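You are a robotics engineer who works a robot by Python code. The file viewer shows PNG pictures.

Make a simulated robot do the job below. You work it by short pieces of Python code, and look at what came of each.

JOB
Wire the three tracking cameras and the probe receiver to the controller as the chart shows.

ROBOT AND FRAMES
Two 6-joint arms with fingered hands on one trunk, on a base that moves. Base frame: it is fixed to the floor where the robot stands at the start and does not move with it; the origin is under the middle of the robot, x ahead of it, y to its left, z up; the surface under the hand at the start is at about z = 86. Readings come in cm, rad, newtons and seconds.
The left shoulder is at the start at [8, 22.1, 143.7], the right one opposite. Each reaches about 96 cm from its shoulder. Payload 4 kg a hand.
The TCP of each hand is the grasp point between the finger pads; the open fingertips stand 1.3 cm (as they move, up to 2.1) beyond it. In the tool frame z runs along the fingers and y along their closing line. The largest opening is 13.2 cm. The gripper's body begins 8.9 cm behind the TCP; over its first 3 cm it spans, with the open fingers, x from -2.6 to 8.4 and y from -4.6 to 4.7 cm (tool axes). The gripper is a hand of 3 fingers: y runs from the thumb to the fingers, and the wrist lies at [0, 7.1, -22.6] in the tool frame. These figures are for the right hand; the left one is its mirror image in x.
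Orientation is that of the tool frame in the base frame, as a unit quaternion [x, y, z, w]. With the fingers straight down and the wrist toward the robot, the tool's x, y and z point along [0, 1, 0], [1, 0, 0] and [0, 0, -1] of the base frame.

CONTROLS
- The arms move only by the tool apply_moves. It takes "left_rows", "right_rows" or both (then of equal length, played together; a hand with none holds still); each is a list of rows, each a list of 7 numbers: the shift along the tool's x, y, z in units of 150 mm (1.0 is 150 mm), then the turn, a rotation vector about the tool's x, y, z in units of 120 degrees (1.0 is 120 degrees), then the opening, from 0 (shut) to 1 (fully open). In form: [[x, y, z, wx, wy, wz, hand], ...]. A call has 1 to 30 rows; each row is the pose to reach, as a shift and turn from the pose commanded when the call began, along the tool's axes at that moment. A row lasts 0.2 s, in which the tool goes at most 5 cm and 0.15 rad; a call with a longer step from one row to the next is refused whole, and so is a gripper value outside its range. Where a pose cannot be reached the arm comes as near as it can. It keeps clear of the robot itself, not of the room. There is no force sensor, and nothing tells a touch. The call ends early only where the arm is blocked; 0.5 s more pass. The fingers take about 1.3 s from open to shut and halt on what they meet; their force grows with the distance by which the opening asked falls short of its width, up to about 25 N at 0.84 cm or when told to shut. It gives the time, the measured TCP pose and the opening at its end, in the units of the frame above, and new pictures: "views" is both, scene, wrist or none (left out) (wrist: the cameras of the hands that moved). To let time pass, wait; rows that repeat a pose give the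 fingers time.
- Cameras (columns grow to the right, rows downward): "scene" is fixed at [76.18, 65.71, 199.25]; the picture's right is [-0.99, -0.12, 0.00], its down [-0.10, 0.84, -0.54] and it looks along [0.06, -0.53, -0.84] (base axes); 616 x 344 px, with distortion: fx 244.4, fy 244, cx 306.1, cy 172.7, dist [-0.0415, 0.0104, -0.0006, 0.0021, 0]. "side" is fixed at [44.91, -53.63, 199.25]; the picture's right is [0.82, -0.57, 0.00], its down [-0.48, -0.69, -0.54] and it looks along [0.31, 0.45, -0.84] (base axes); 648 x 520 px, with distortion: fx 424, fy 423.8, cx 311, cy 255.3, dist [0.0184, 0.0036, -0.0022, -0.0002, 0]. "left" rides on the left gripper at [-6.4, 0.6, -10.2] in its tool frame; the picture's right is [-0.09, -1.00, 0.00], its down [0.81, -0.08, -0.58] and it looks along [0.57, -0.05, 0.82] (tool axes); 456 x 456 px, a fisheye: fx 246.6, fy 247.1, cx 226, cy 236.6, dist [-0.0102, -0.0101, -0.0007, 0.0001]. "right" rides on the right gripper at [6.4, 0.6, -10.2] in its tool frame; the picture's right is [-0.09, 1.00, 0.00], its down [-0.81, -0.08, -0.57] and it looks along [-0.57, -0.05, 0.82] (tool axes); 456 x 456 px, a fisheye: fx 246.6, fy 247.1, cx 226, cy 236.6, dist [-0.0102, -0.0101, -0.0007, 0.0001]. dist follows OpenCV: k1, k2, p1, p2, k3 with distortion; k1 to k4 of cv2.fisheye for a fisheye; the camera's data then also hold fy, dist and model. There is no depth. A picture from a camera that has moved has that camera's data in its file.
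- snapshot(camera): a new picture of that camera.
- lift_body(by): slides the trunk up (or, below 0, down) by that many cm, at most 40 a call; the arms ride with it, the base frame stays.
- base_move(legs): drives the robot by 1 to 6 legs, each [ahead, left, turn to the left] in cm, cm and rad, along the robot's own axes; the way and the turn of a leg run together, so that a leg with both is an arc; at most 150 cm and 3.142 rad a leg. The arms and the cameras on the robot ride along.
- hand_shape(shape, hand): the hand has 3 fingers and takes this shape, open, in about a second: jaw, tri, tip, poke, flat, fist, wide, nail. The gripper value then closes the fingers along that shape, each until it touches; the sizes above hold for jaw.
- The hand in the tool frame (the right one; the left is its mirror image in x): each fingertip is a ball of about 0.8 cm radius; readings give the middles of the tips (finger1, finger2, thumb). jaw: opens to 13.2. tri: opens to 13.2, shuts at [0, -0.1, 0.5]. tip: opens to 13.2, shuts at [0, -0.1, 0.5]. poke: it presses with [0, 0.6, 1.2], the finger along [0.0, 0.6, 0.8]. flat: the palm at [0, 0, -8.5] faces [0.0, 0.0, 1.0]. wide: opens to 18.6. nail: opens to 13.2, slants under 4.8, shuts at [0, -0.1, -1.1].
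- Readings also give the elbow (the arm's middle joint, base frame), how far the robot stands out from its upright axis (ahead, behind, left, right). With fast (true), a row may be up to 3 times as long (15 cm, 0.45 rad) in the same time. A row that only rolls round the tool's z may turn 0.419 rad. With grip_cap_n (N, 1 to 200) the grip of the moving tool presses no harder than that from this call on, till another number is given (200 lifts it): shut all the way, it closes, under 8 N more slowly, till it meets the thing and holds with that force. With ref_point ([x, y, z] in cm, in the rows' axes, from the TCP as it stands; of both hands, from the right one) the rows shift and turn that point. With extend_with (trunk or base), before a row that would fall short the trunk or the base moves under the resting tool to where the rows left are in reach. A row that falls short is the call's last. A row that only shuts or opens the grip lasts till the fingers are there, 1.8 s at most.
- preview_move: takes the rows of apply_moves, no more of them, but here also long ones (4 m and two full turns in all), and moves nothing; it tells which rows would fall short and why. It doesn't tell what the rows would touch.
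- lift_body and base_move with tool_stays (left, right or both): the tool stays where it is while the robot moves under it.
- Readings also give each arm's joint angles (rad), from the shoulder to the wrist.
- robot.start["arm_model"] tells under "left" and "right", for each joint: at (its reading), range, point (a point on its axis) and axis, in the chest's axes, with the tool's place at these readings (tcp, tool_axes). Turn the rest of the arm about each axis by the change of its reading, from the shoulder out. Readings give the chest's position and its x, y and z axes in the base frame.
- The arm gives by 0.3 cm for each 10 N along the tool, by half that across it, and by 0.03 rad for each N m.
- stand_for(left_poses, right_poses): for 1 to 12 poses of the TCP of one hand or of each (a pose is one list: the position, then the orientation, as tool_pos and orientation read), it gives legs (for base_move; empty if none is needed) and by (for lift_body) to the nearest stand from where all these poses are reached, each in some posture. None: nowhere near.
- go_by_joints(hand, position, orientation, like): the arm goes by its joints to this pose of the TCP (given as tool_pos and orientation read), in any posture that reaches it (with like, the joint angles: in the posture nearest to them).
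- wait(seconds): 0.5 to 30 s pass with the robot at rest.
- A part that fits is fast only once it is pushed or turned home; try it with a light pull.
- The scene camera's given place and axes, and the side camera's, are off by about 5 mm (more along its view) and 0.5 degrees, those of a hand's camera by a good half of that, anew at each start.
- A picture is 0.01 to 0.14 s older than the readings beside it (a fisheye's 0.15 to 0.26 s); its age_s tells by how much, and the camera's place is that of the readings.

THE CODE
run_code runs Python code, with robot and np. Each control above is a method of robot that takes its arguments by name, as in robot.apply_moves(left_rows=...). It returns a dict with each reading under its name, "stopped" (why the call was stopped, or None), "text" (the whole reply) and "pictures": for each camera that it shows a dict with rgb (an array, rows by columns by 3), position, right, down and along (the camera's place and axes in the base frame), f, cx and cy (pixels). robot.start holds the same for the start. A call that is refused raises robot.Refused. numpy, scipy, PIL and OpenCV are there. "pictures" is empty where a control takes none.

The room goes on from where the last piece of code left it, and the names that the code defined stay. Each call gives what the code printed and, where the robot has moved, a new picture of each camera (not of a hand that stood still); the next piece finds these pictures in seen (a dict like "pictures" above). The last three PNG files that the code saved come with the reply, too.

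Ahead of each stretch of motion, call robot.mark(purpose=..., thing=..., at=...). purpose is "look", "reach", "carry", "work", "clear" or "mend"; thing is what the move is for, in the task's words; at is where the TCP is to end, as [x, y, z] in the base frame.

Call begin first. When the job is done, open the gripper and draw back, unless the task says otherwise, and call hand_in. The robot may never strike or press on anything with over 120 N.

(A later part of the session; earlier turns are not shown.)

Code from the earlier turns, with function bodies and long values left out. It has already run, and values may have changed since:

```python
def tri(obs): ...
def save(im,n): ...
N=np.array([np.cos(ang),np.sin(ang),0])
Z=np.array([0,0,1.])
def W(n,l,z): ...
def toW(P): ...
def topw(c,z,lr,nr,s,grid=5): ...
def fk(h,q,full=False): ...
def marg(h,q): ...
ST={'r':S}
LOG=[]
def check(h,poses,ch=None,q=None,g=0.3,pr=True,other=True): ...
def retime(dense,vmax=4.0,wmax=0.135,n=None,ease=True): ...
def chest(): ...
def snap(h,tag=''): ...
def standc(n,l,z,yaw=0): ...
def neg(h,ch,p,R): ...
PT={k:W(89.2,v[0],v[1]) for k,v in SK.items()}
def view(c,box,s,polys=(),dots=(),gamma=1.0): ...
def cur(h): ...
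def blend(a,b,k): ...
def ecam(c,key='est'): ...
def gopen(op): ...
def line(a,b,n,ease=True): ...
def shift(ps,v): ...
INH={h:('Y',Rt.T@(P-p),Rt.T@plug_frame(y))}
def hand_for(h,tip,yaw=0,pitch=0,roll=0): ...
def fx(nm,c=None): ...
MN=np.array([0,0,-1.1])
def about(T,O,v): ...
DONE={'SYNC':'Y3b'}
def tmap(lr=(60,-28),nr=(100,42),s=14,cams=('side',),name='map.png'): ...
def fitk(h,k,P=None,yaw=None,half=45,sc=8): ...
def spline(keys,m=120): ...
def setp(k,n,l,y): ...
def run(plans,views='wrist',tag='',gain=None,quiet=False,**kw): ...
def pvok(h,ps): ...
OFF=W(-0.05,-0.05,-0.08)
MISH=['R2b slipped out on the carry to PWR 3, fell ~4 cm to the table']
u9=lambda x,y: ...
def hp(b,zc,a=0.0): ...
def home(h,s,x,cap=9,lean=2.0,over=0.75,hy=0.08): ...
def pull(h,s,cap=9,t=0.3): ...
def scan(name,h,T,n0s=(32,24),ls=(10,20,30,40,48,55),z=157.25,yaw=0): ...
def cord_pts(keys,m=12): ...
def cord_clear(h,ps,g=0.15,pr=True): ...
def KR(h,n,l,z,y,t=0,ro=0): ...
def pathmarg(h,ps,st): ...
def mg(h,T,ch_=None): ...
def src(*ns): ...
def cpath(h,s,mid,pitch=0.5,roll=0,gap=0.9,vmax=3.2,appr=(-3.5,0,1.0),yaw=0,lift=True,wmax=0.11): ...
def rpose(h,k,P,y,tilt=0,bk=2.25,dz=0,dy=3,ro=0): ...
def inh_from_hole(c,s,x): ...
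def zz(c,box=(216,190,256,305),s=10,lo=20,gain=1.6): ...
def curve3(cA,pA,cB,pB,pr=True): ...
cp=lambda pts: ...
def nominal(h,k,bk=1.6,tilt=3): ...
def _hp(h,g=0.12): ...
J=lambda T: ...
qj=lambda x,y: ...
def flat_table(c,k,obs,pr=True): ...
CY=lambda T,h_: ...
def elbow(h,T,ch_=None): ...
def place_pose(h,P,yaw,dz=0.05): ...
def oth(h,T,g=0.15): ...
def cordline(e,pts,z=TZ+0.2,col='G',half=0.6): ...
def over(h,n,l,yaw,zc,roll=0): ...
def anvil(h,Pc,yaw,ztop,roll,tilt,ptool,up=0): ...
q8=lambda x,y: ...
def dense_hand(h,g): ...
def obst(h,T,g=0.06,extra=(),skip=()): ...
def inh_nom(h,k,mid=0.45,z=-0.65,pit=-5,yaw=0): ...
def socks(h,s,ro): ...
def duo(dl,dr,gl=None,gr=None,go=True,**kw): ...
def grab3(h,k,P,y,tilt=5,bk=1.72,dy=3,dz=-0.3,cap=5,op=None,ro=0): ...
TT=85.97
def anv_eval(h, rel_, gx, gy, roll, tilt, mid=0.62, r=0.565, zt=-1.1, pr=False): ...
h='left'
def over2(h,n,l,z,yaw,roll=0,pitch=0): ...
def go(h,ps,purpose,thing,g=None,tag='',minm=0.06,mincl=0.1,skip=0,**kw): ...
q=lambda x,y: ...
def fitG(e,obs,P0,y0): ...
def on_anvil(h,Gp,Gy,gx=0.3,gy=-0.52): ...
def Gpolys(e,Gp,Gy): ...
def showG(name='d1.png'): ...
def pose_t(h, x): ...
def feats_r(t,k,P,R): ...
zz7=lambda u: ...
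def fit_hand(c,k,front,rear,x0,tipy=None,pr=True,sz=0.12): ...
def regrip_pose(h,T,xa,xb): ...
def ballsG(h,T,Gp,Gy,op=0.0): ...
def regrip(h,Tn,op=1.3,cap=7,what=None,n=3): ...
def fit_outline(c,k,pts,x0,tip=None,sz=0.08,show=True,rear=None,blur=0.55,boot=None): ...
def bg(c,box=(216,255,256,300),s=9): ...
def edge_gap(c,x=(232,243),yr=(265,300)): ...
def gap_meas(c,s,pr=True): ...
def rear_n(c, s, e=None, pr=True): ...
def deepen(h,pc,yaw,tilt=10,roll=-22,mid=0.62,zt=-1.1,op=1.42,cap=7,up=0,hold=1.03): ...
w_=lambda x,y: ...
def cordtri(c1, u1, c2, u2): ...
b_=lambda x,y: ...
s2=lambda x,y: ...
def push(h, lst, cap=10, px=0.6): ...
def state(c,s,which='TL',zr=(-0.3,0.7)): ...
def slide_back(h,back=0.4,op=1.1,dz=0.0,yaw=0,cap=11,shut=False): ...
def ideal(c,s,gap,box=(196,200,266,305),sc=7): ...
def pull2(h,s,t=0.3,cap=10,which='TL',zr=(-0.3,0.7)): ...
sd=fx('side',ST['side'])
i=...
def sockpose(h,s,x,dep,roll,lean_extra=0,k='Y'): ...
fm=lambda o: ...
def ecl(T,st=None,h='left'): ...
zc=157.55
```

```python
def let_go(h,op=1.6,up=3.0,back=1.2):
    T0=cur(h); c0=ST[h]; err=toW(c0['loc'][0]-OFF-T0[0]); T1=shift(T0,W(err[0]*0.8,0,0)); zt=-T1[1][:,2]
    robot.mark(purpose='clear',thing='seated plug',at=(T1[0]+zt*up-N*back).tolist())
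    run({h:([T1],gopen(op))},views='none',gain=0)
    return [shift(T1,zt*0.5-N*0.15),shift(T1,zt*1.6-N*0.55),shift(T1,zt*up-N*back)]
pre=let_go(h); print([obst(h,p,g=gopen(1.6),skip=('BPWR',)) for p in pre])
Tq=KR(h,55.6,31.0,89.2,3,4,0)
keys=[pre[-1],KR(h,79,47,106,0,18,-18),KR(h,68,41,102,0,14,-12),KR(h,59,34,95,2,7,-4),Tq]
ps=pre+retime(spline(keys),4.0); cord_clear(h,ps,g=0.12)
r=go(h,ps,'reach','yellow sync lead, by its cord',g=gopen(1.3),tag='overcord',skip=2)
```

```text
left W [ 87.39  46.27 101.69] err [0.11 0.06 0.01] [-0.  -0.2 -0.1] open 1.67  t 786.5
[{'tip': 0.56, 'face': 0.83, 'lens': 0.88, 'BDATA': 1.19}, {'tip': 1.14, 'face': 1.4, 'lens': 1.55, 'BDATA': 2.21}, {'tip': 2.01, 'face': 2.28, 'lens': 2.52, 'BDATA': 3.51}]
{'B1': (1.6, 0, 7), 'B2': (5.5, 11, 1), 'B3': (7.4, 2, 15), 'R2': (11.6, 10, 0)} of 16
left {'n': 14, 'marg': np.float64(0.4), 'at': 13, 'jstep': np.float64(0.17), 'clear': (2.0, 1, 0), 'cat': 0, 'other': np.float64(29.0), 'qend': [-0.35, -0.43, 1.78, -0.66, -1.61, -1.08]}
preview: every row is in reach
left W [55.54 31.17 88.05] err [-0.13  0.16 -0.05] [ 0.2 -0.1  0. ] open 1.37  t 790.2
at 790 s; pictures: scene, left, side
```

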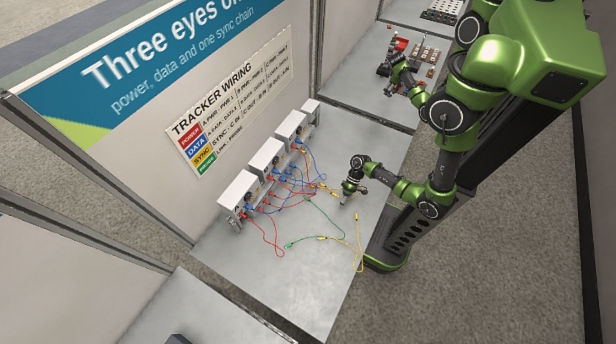

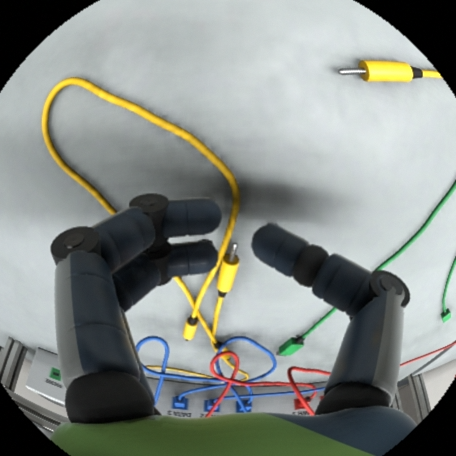

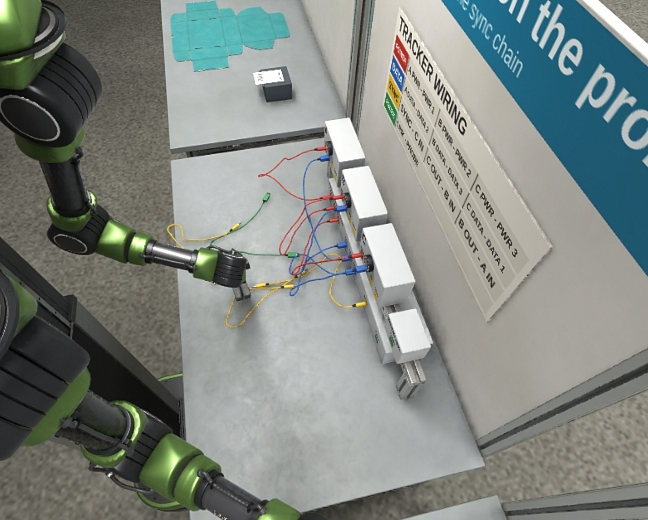

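```python
c=ST[h]; e=ecam(c,'est')
print(cordline(e,[(53.2,29.8),(54,30.5),(55,30.9),(56,31),(57,30.9),(58,30.7)],z=TT+0.18,col='Y',half=0.7).round(2))
save(topw(e,TT+0.3,(44,16),(80,46),36,1 if False else 5),'map.png')
save(view(c,(130,225,320,420),6,gamma=0.8),'a.png')
```

```text
[[53.2  29.8   0.37]
 [53.94 30.6   0.37]
 [54.95 31.09  0.37]
 [56.   31.21  0.4 ]
 [57.04 31.17  0.35]
 [58.07 31.05  0.35]]
at 790 s; pictures: map.png, a.png
```

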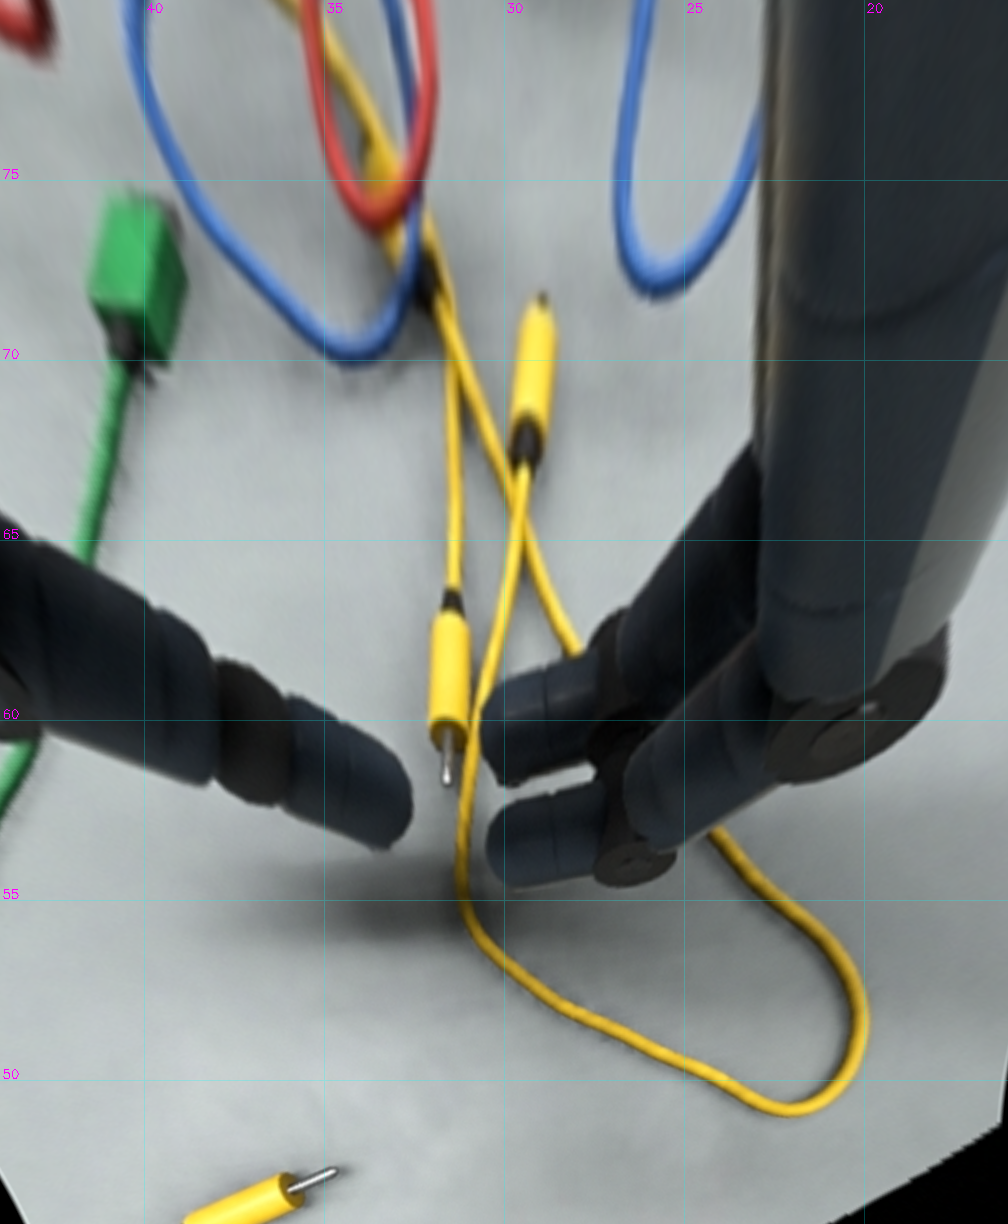

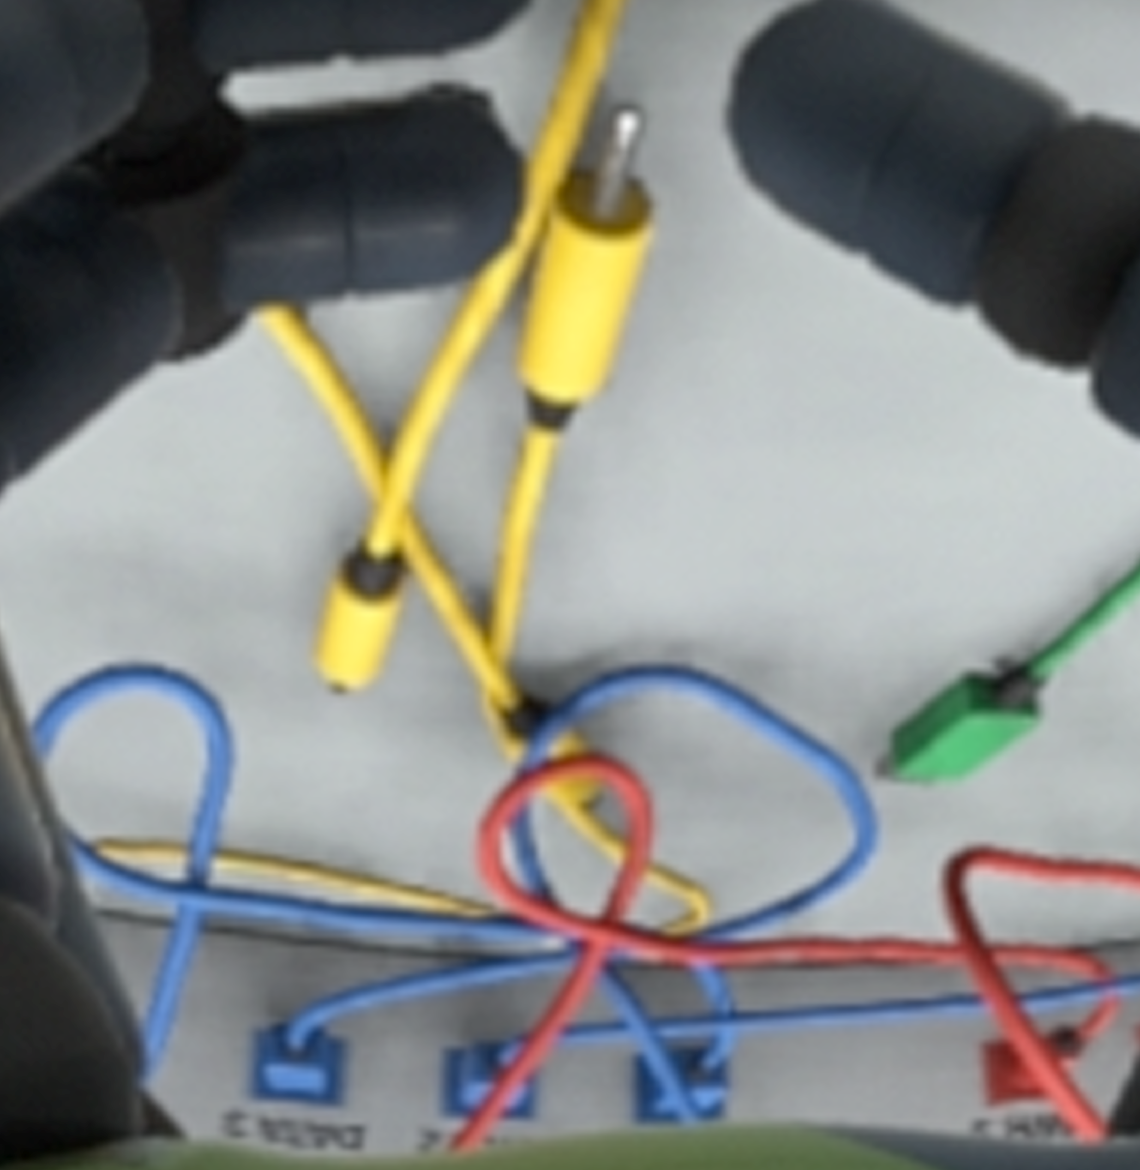

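```python
Tp=KR(h,55.75,31.2,86.72,3,1,0); ps=line(cur(h),Tp,4); robot.mark(purpose='reach',thing='yellow sync lead, by its cord',at=Tp[0].tolist())
if 'every row' in pvok(h,ps):
    r=run({h:(ps,None)},tag='down',gain=0); c1=ST[h]
    r=run({h:([Tp]*3,gopen(0.1))},tag='shut',gain=0,grip_cap_n=4)
    save(np.hstack([view(x,(186,180,286,300),5,gamma=0.65) for x in (c1,ST[h])]),'d1.png'); print(ST['r']['left_fingertips'])
```

```text
preview: every row is in reach
left W [55.81 31.22 85.79] err [0.05 0.02 0.17] [ 0.2 -0.   0. ] open 1.44  t 791.4
left W [55.87 31.19 85.81] err [ 0.1  -0.01  0.19] [ 0.1 -0.  -0. ] open 0.0  t 792.9
[[-1.15, 0.42, -0.99], [1.14, 0.45, -0.9], [0.03, -0.68, -1.22]]
at 793 s; pictures: scene, left, side, d1.png
```

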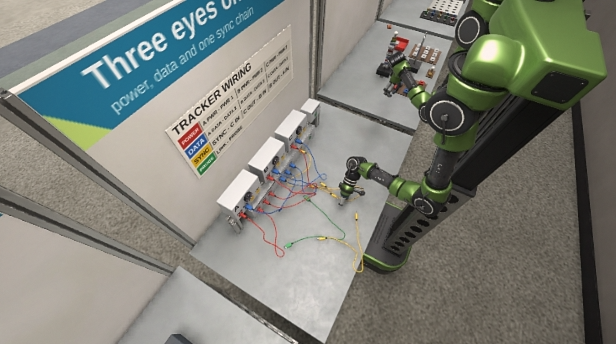

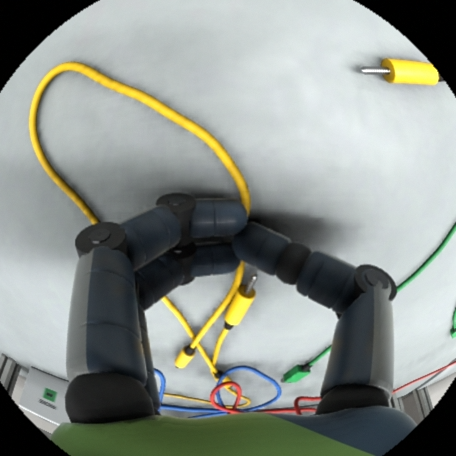

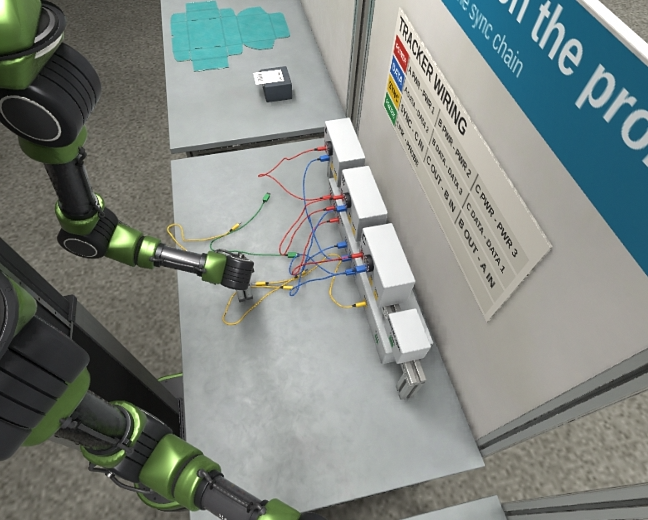

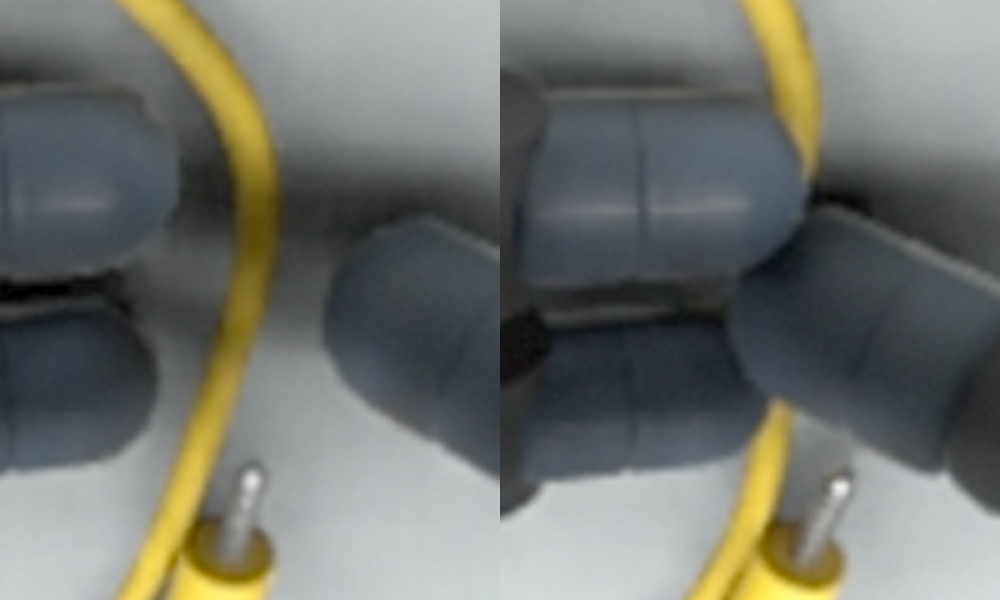

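```python
T0=cur(h); robot.mark(purpose='carry',thing='yellow sync lead, by its cord, out of the tangle',at=W(60,34,102).tolist())
r=run({h:([shift(T0,W(0,0,0.4)),shift(T0,W(0.05,0,1.1)),shift(T0,W(0.2,0,2.0))],None)},tag='lift',gain=0)
save(np.hstack([view(x,(166,150,306,330),4,gamma=0.65) for x in (LOG[374],LOG[375],ST[h])]),'d1.png')
```

```text
left W [56.08 31.12 87.62] err [ 0.11 -0.08 -0.  ] [ 0.1 -0.   0. ] open 0.0  t 794.8
at 795 s; pictures: scene, left, side, d1.png
```

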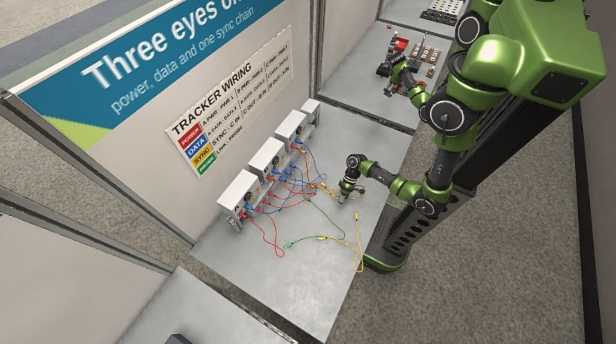

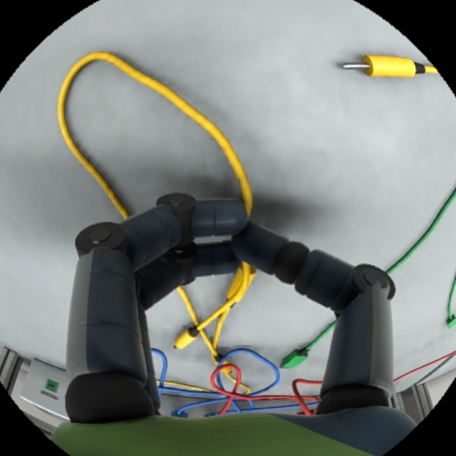

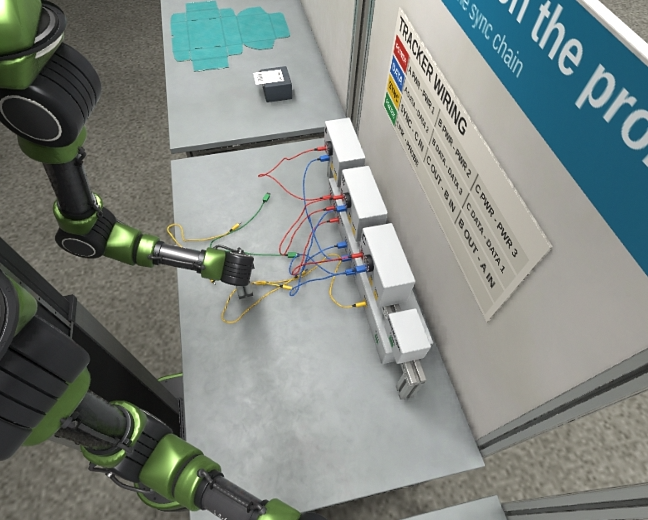

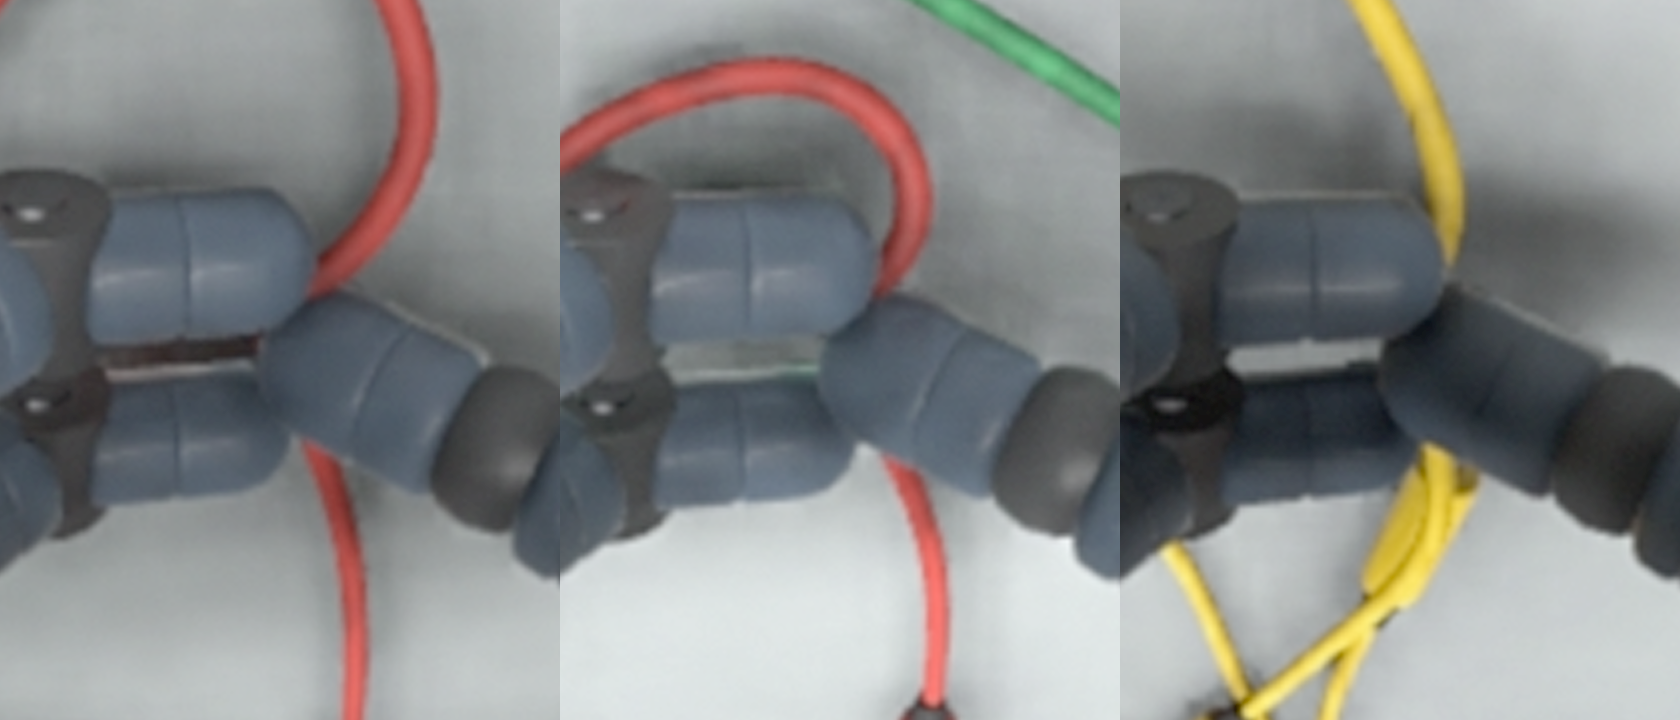

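```python
for t_,ro in((14,-14),(20,-18),(12,-24)):
    keys=[cur(h),KR(h,57.5,31.5,94,3,t_*0.5,ro*0.4),KR(h,59.5,33,100,8,t_,ro*0.8),KR(h,60.5,38,103,20,t_,ro),KR(h,60.5,45,102.5,38,t_*0.8,ro)]
    ps=retime(spline(keys),2.4,0.1); d=check(h,ps,pr=False); print(t_,ro,d['marg'],[ecl(p)[1] for p in ps[::3]]); pvok(h,ps)
```

```text
14 -14 0.27 [[-3.0, 25.0], [-6.0, 25.0], [-7.0, 22.0], [-4.0, 19.0], [-1.0, 18.0]]
preview: every row is in reach
20 -18 0.32 [[-3.0, 25.0], [-8.0, 25.0], [-10.0, 21.0], [-6.0, 18.0], [-2.0, 17.0]]
preview: every row is in reach
12 -24 0.32 [[-3.0, 25.0], [-6.0, 23.0], [-7.0, 20.0], [-3.0, 17.0], [-0.0, 17.0]]
preview: every row is in reach
at 795 s; pictures: scene, side
```

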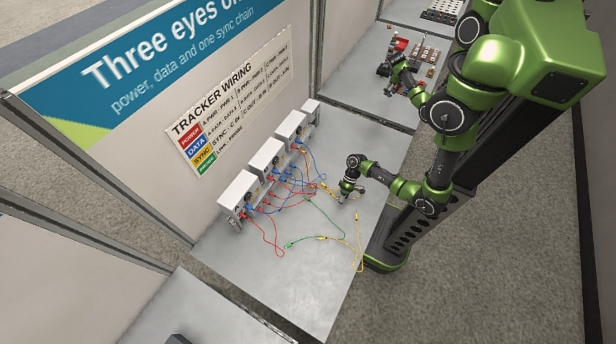

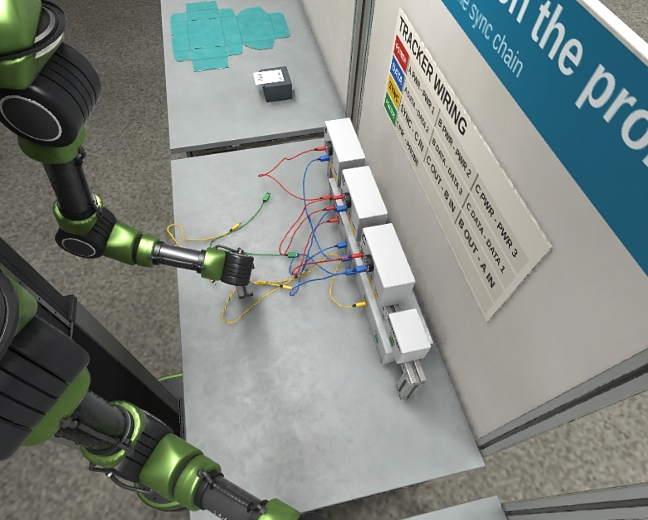

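```python
t_,ro=12,-16
keys=[cur(h),KR(h,57.5,31.5,94,3,t_*0.5,ro*0.4),KR(h,59.5,33,100,8,t_,ro*0.8),KR(h,60.5,38,103,20,t_,ro),KR(h,60.5,45,102.5,38,t_*0.8,ro)]
ps=retime(spline(keys),2.4,0.1)
r=go(h,ps,'carry','yellow sync lead, by its cord, out of the tangle',tag='liftcord')
sd=fx('side',snap('side')); save(view(sd,(195,185,335,335),7,gamma=0.8),'b.png')
sc=fx('scene',snap('scene')); save(view(sc,(285,165,365,245),11,gamma=0.8),'c.png')
```

```text
left {'n': 13, 'marg': np.float64(0.26), 'at': 12, 'jstep': np.float64(0.1), 'clear': (2.4, 8, 6), 'cat': 0, 'other': np.float64(27.0), 'qend': [0.46, -0.33, 2.14, -0.45, -1.74, -1.38]}
preview: every row is in reach
left W [ 60.88  44.76 101.42] err [ 0.05 -0.12 -0.04] [0.  0.2 0.1] open 0.0  t 797.9
at 799 s; pictures: scene, left, side, b.png, c.png
```

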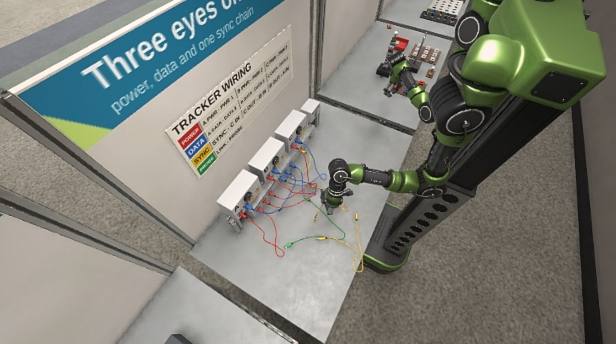

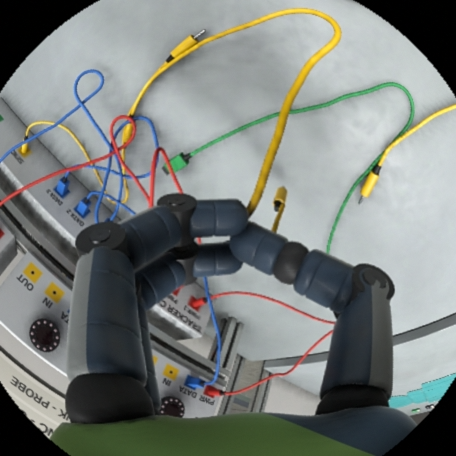

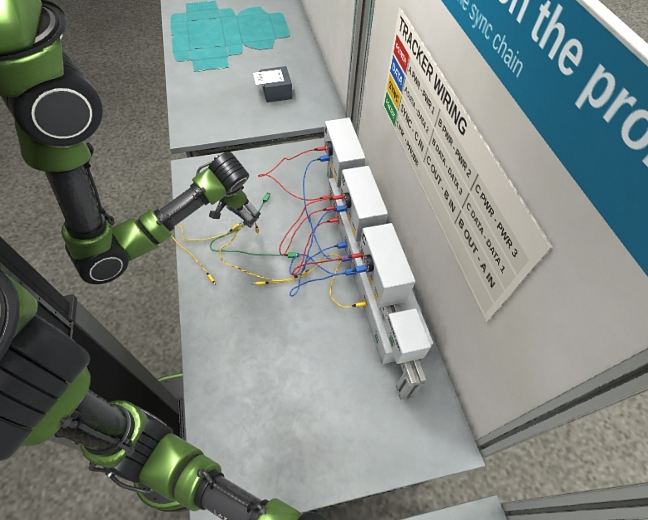

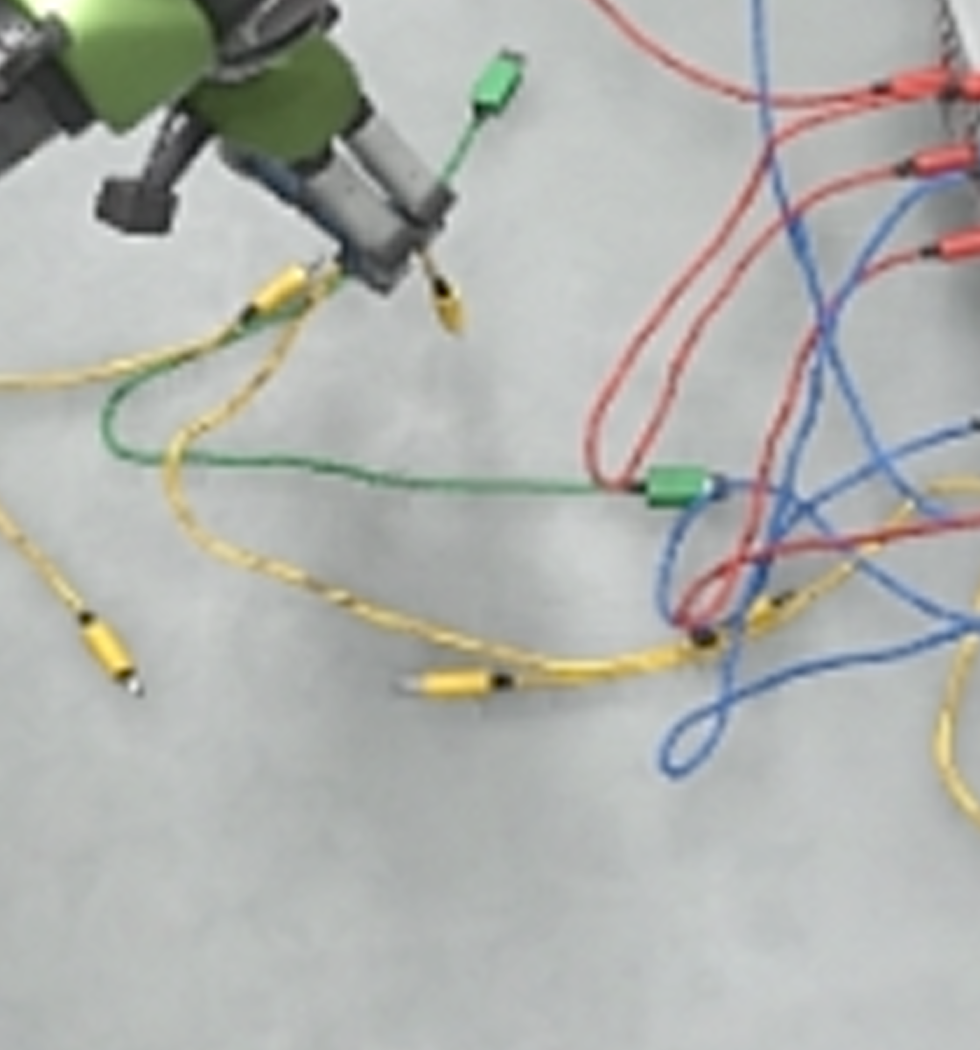

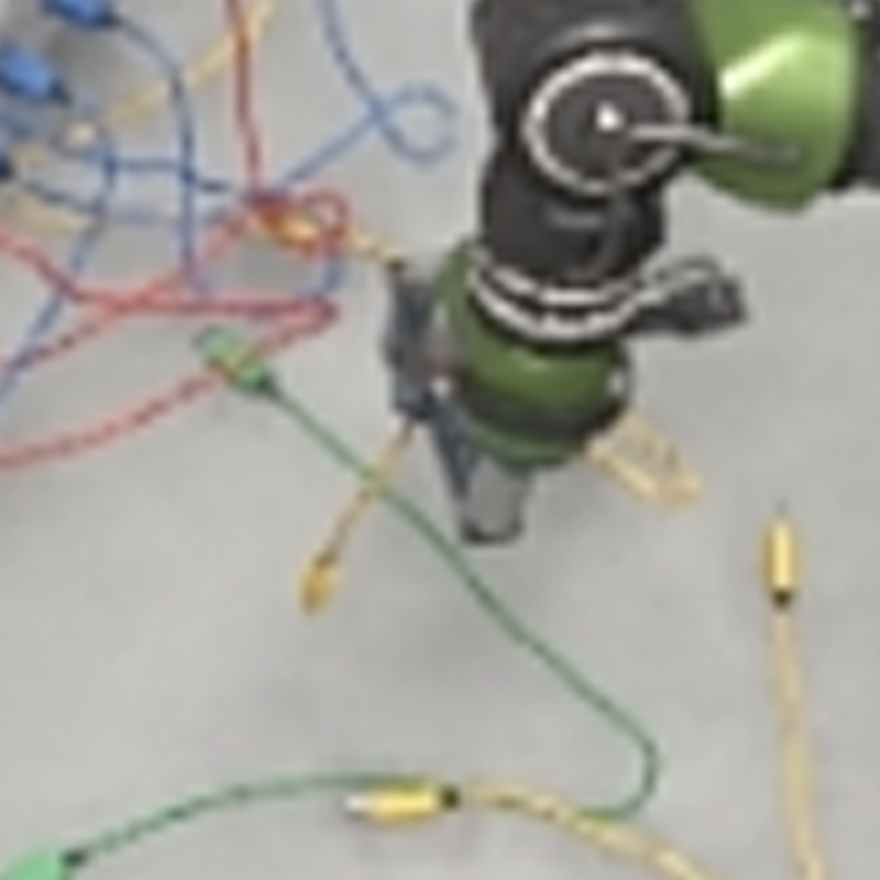

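```python
P_,res_=tri([(sd,np.array([195+448/7,185+308/7])),(sc,np.array([285+318/11,165+588/11])),(ecam(ST[h],'est'),np.array([281,198.]))]); pw=toW(P_); print(pw.round(1),res_)
pin=toW(cur(h)[0]+cur(h)[1]@MN); off=pw-pin; print(pin.round(1),off.round(1))
tipz=pw[2]-2.5; tgt=np.array([66.0,51.5]); d_=np.array([np.cos(np.radians(42)),np.sin(np.radians(42))])
p1=np.r_[tgt-off[:2]-0.3*d_,pin[2]-(tipz-TT)]; Lc=15.2
keys=[cur(h),KR(h,*p1,40,9,-14)]+[KR(h,*(tgt-d_*hx),z_,42,t,ro) for hx,z_,t,ro in((9.8,96.3,8,-12),(13.2,91.5,6,-8),(14.8,87.3,3,-4))]
print([toW(k_[0]).round(1).tolist() for k_ in keys]); ps=retime(spline(keys),2.2); print([ecl(p) for p in ps[::2]])
r=go(h,ps,'carry','lay the yellow sync plug on the table',tag='lay',mincl=0.0)
tmap(lr=(72,22),nr=(85,40),s=22,cams=('side',),name='map.png')
```

```text
[63.4 49.6 90.3] [array([-0.6,  0.1]), array([-0.5, -0.2]), array([ 0.1, -0.7])]
[ 60.5  44.9 102.5] [  2.9   4.7 -12.1]
[[60.9, 44.8, 101.4], [63.2, 46.5, 99.6], [59.0, 44.9, 95.2], [56.4, 42.6, 90.4], [55.1, 41.6, 86.2]]
[(0.26, [0.0, 18.0]), (0.27, [3.0, 20.0]), (0.33, [0.0, 19.0]), (0.37, [-2.0, 18.0]), (0.39, [-2.0, 19.0]), (0.39, [-2.0, 19.0])]
left {'n': 12, 'marg': np.float64(0.26), 'at': 1, 'jstep': np.float64(0.07), 'clear': (0.3, 8, 12), 'cat': 11, 'other': np.float64(27.1), 'qend': [0.26, -0.35, 1.69, -0.57, -1.62, -1.02]}
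preview: every row is in reach
left W [55.15 41.59 86.27] err [0.06 0.01 0.07] [ 0.1 -0.2  0.2] open 0.0  t 804.2
at 805 s; pictures: scene, left, side, map.png
```

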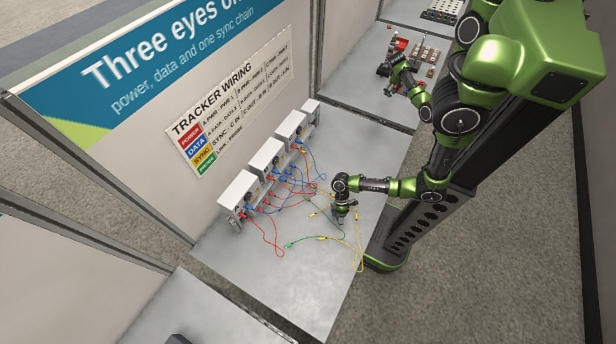

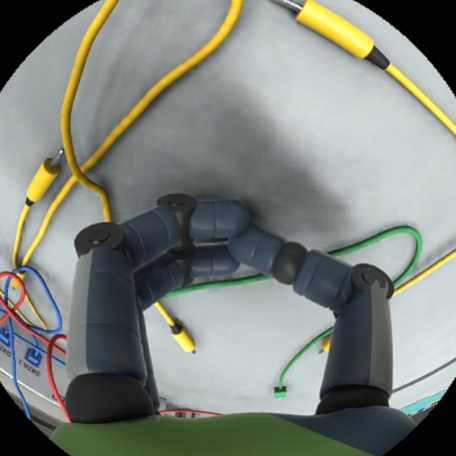

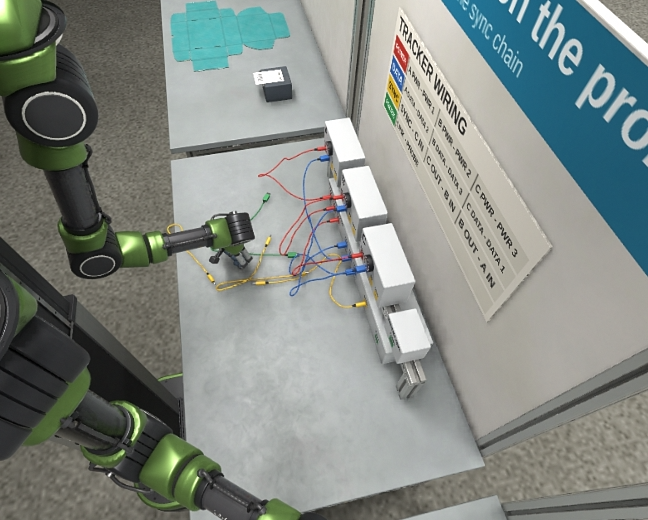

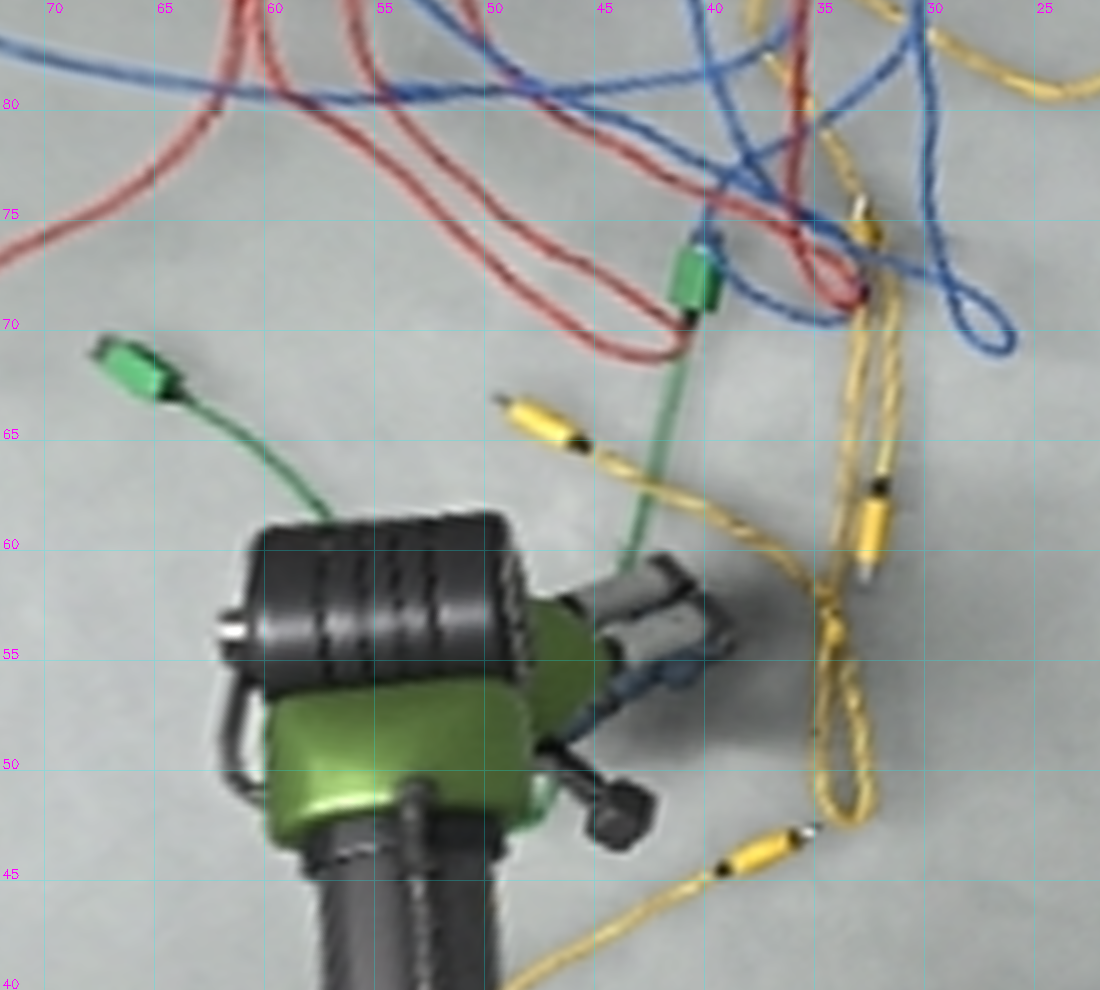

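```python
MISH.append('Y2 cord slipped from the pinch while laying Y2b down (plug fell a few cm)')
k='Y2b'; setp(k,65.8,47.4,60); P,y=fitk(h,k); print(toW(P).round(2),y)
Tg=rpose(h,k,PT[k]-OFF,y,tilt=5,bk=1.7,dz=1.8)
ps=retime(spline([cur(h),shift(blend(cur(h),Tg,0.35),Z*1.6),Tg]),3.0)
r=go(h,ps,'reach','yellow sync plug',g=gopen(2.1),tag='preY2b')
if r: P,y=fitk(h,k,yaw=y); print(toW(P).round(2),y)
```

```text
plug moved by [-0.53 -0.34] yaw 57.9 rms 0.246 590
crop origin 139 295 scale 8
[65.32 47.11 86.77] 57.85621646192518
left {'n': 7, 'marg': np.float64(0.22), 'at': 6, 'jstep': np.float64(0.09), 'clear': (0.7, 8, 12), 'cat': 0, 'other': np.float64(28.7), 'qend': [0.3, -0.01, 1.41, -0.6, -1.78, -0.9]}
preview: every row is in reach
left W [65.81 47.19 87.58] err [ 0.06 -0.09 -0.27] [ 0.1  0.2 -0.2] open 2.13  t 808.7
plug moved by [-0.1  -0.17] yaw 61.1 rms 0.231 1145
crop origin 190 170 scale 8
[65.75 47.28 86.77] 61.118975033255616
at 809 s; pictures: scene, left, side, d1.png
```

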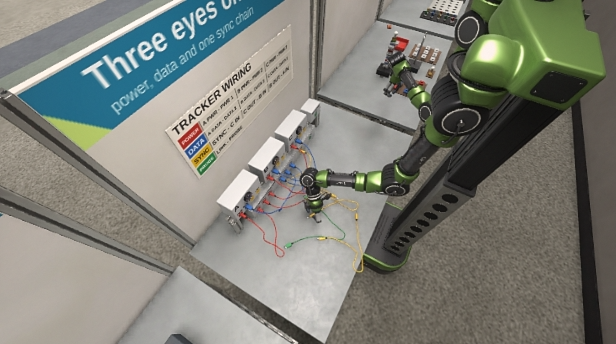

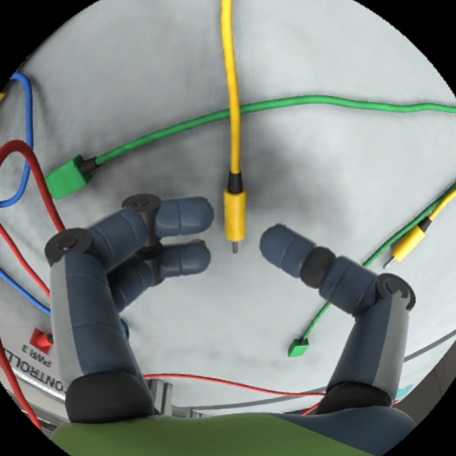

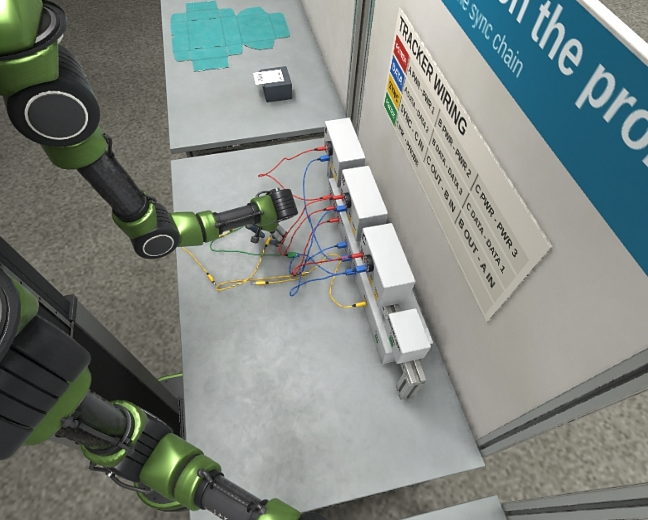

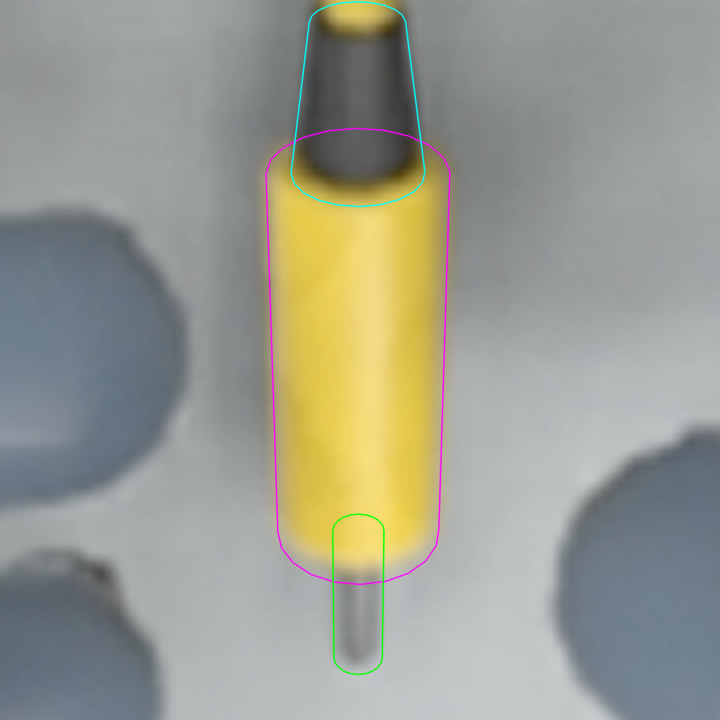

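```python
cg=grab3(h,'Y2b',P,y,bk=1.66,dz=-0.33)
```

```text
preview: every row is in reach
left W [65.83 47.27 85.85] err [0.16 0.14 0.13] [ 0.2 -0.   0. ] open 2.16  t 810.0
left W [65.82 47.22 85.83] err [0.15 0.08 0.11] [ 0.2 -0.1  0. ] open 0.74 [[-1.15, 1.17, -1.14], [1.2, 1.0, -1.12], [0.03, -1.16, -1.34]] t 811.3
at 811 s; pictures: scene, left, side, d1.png
```

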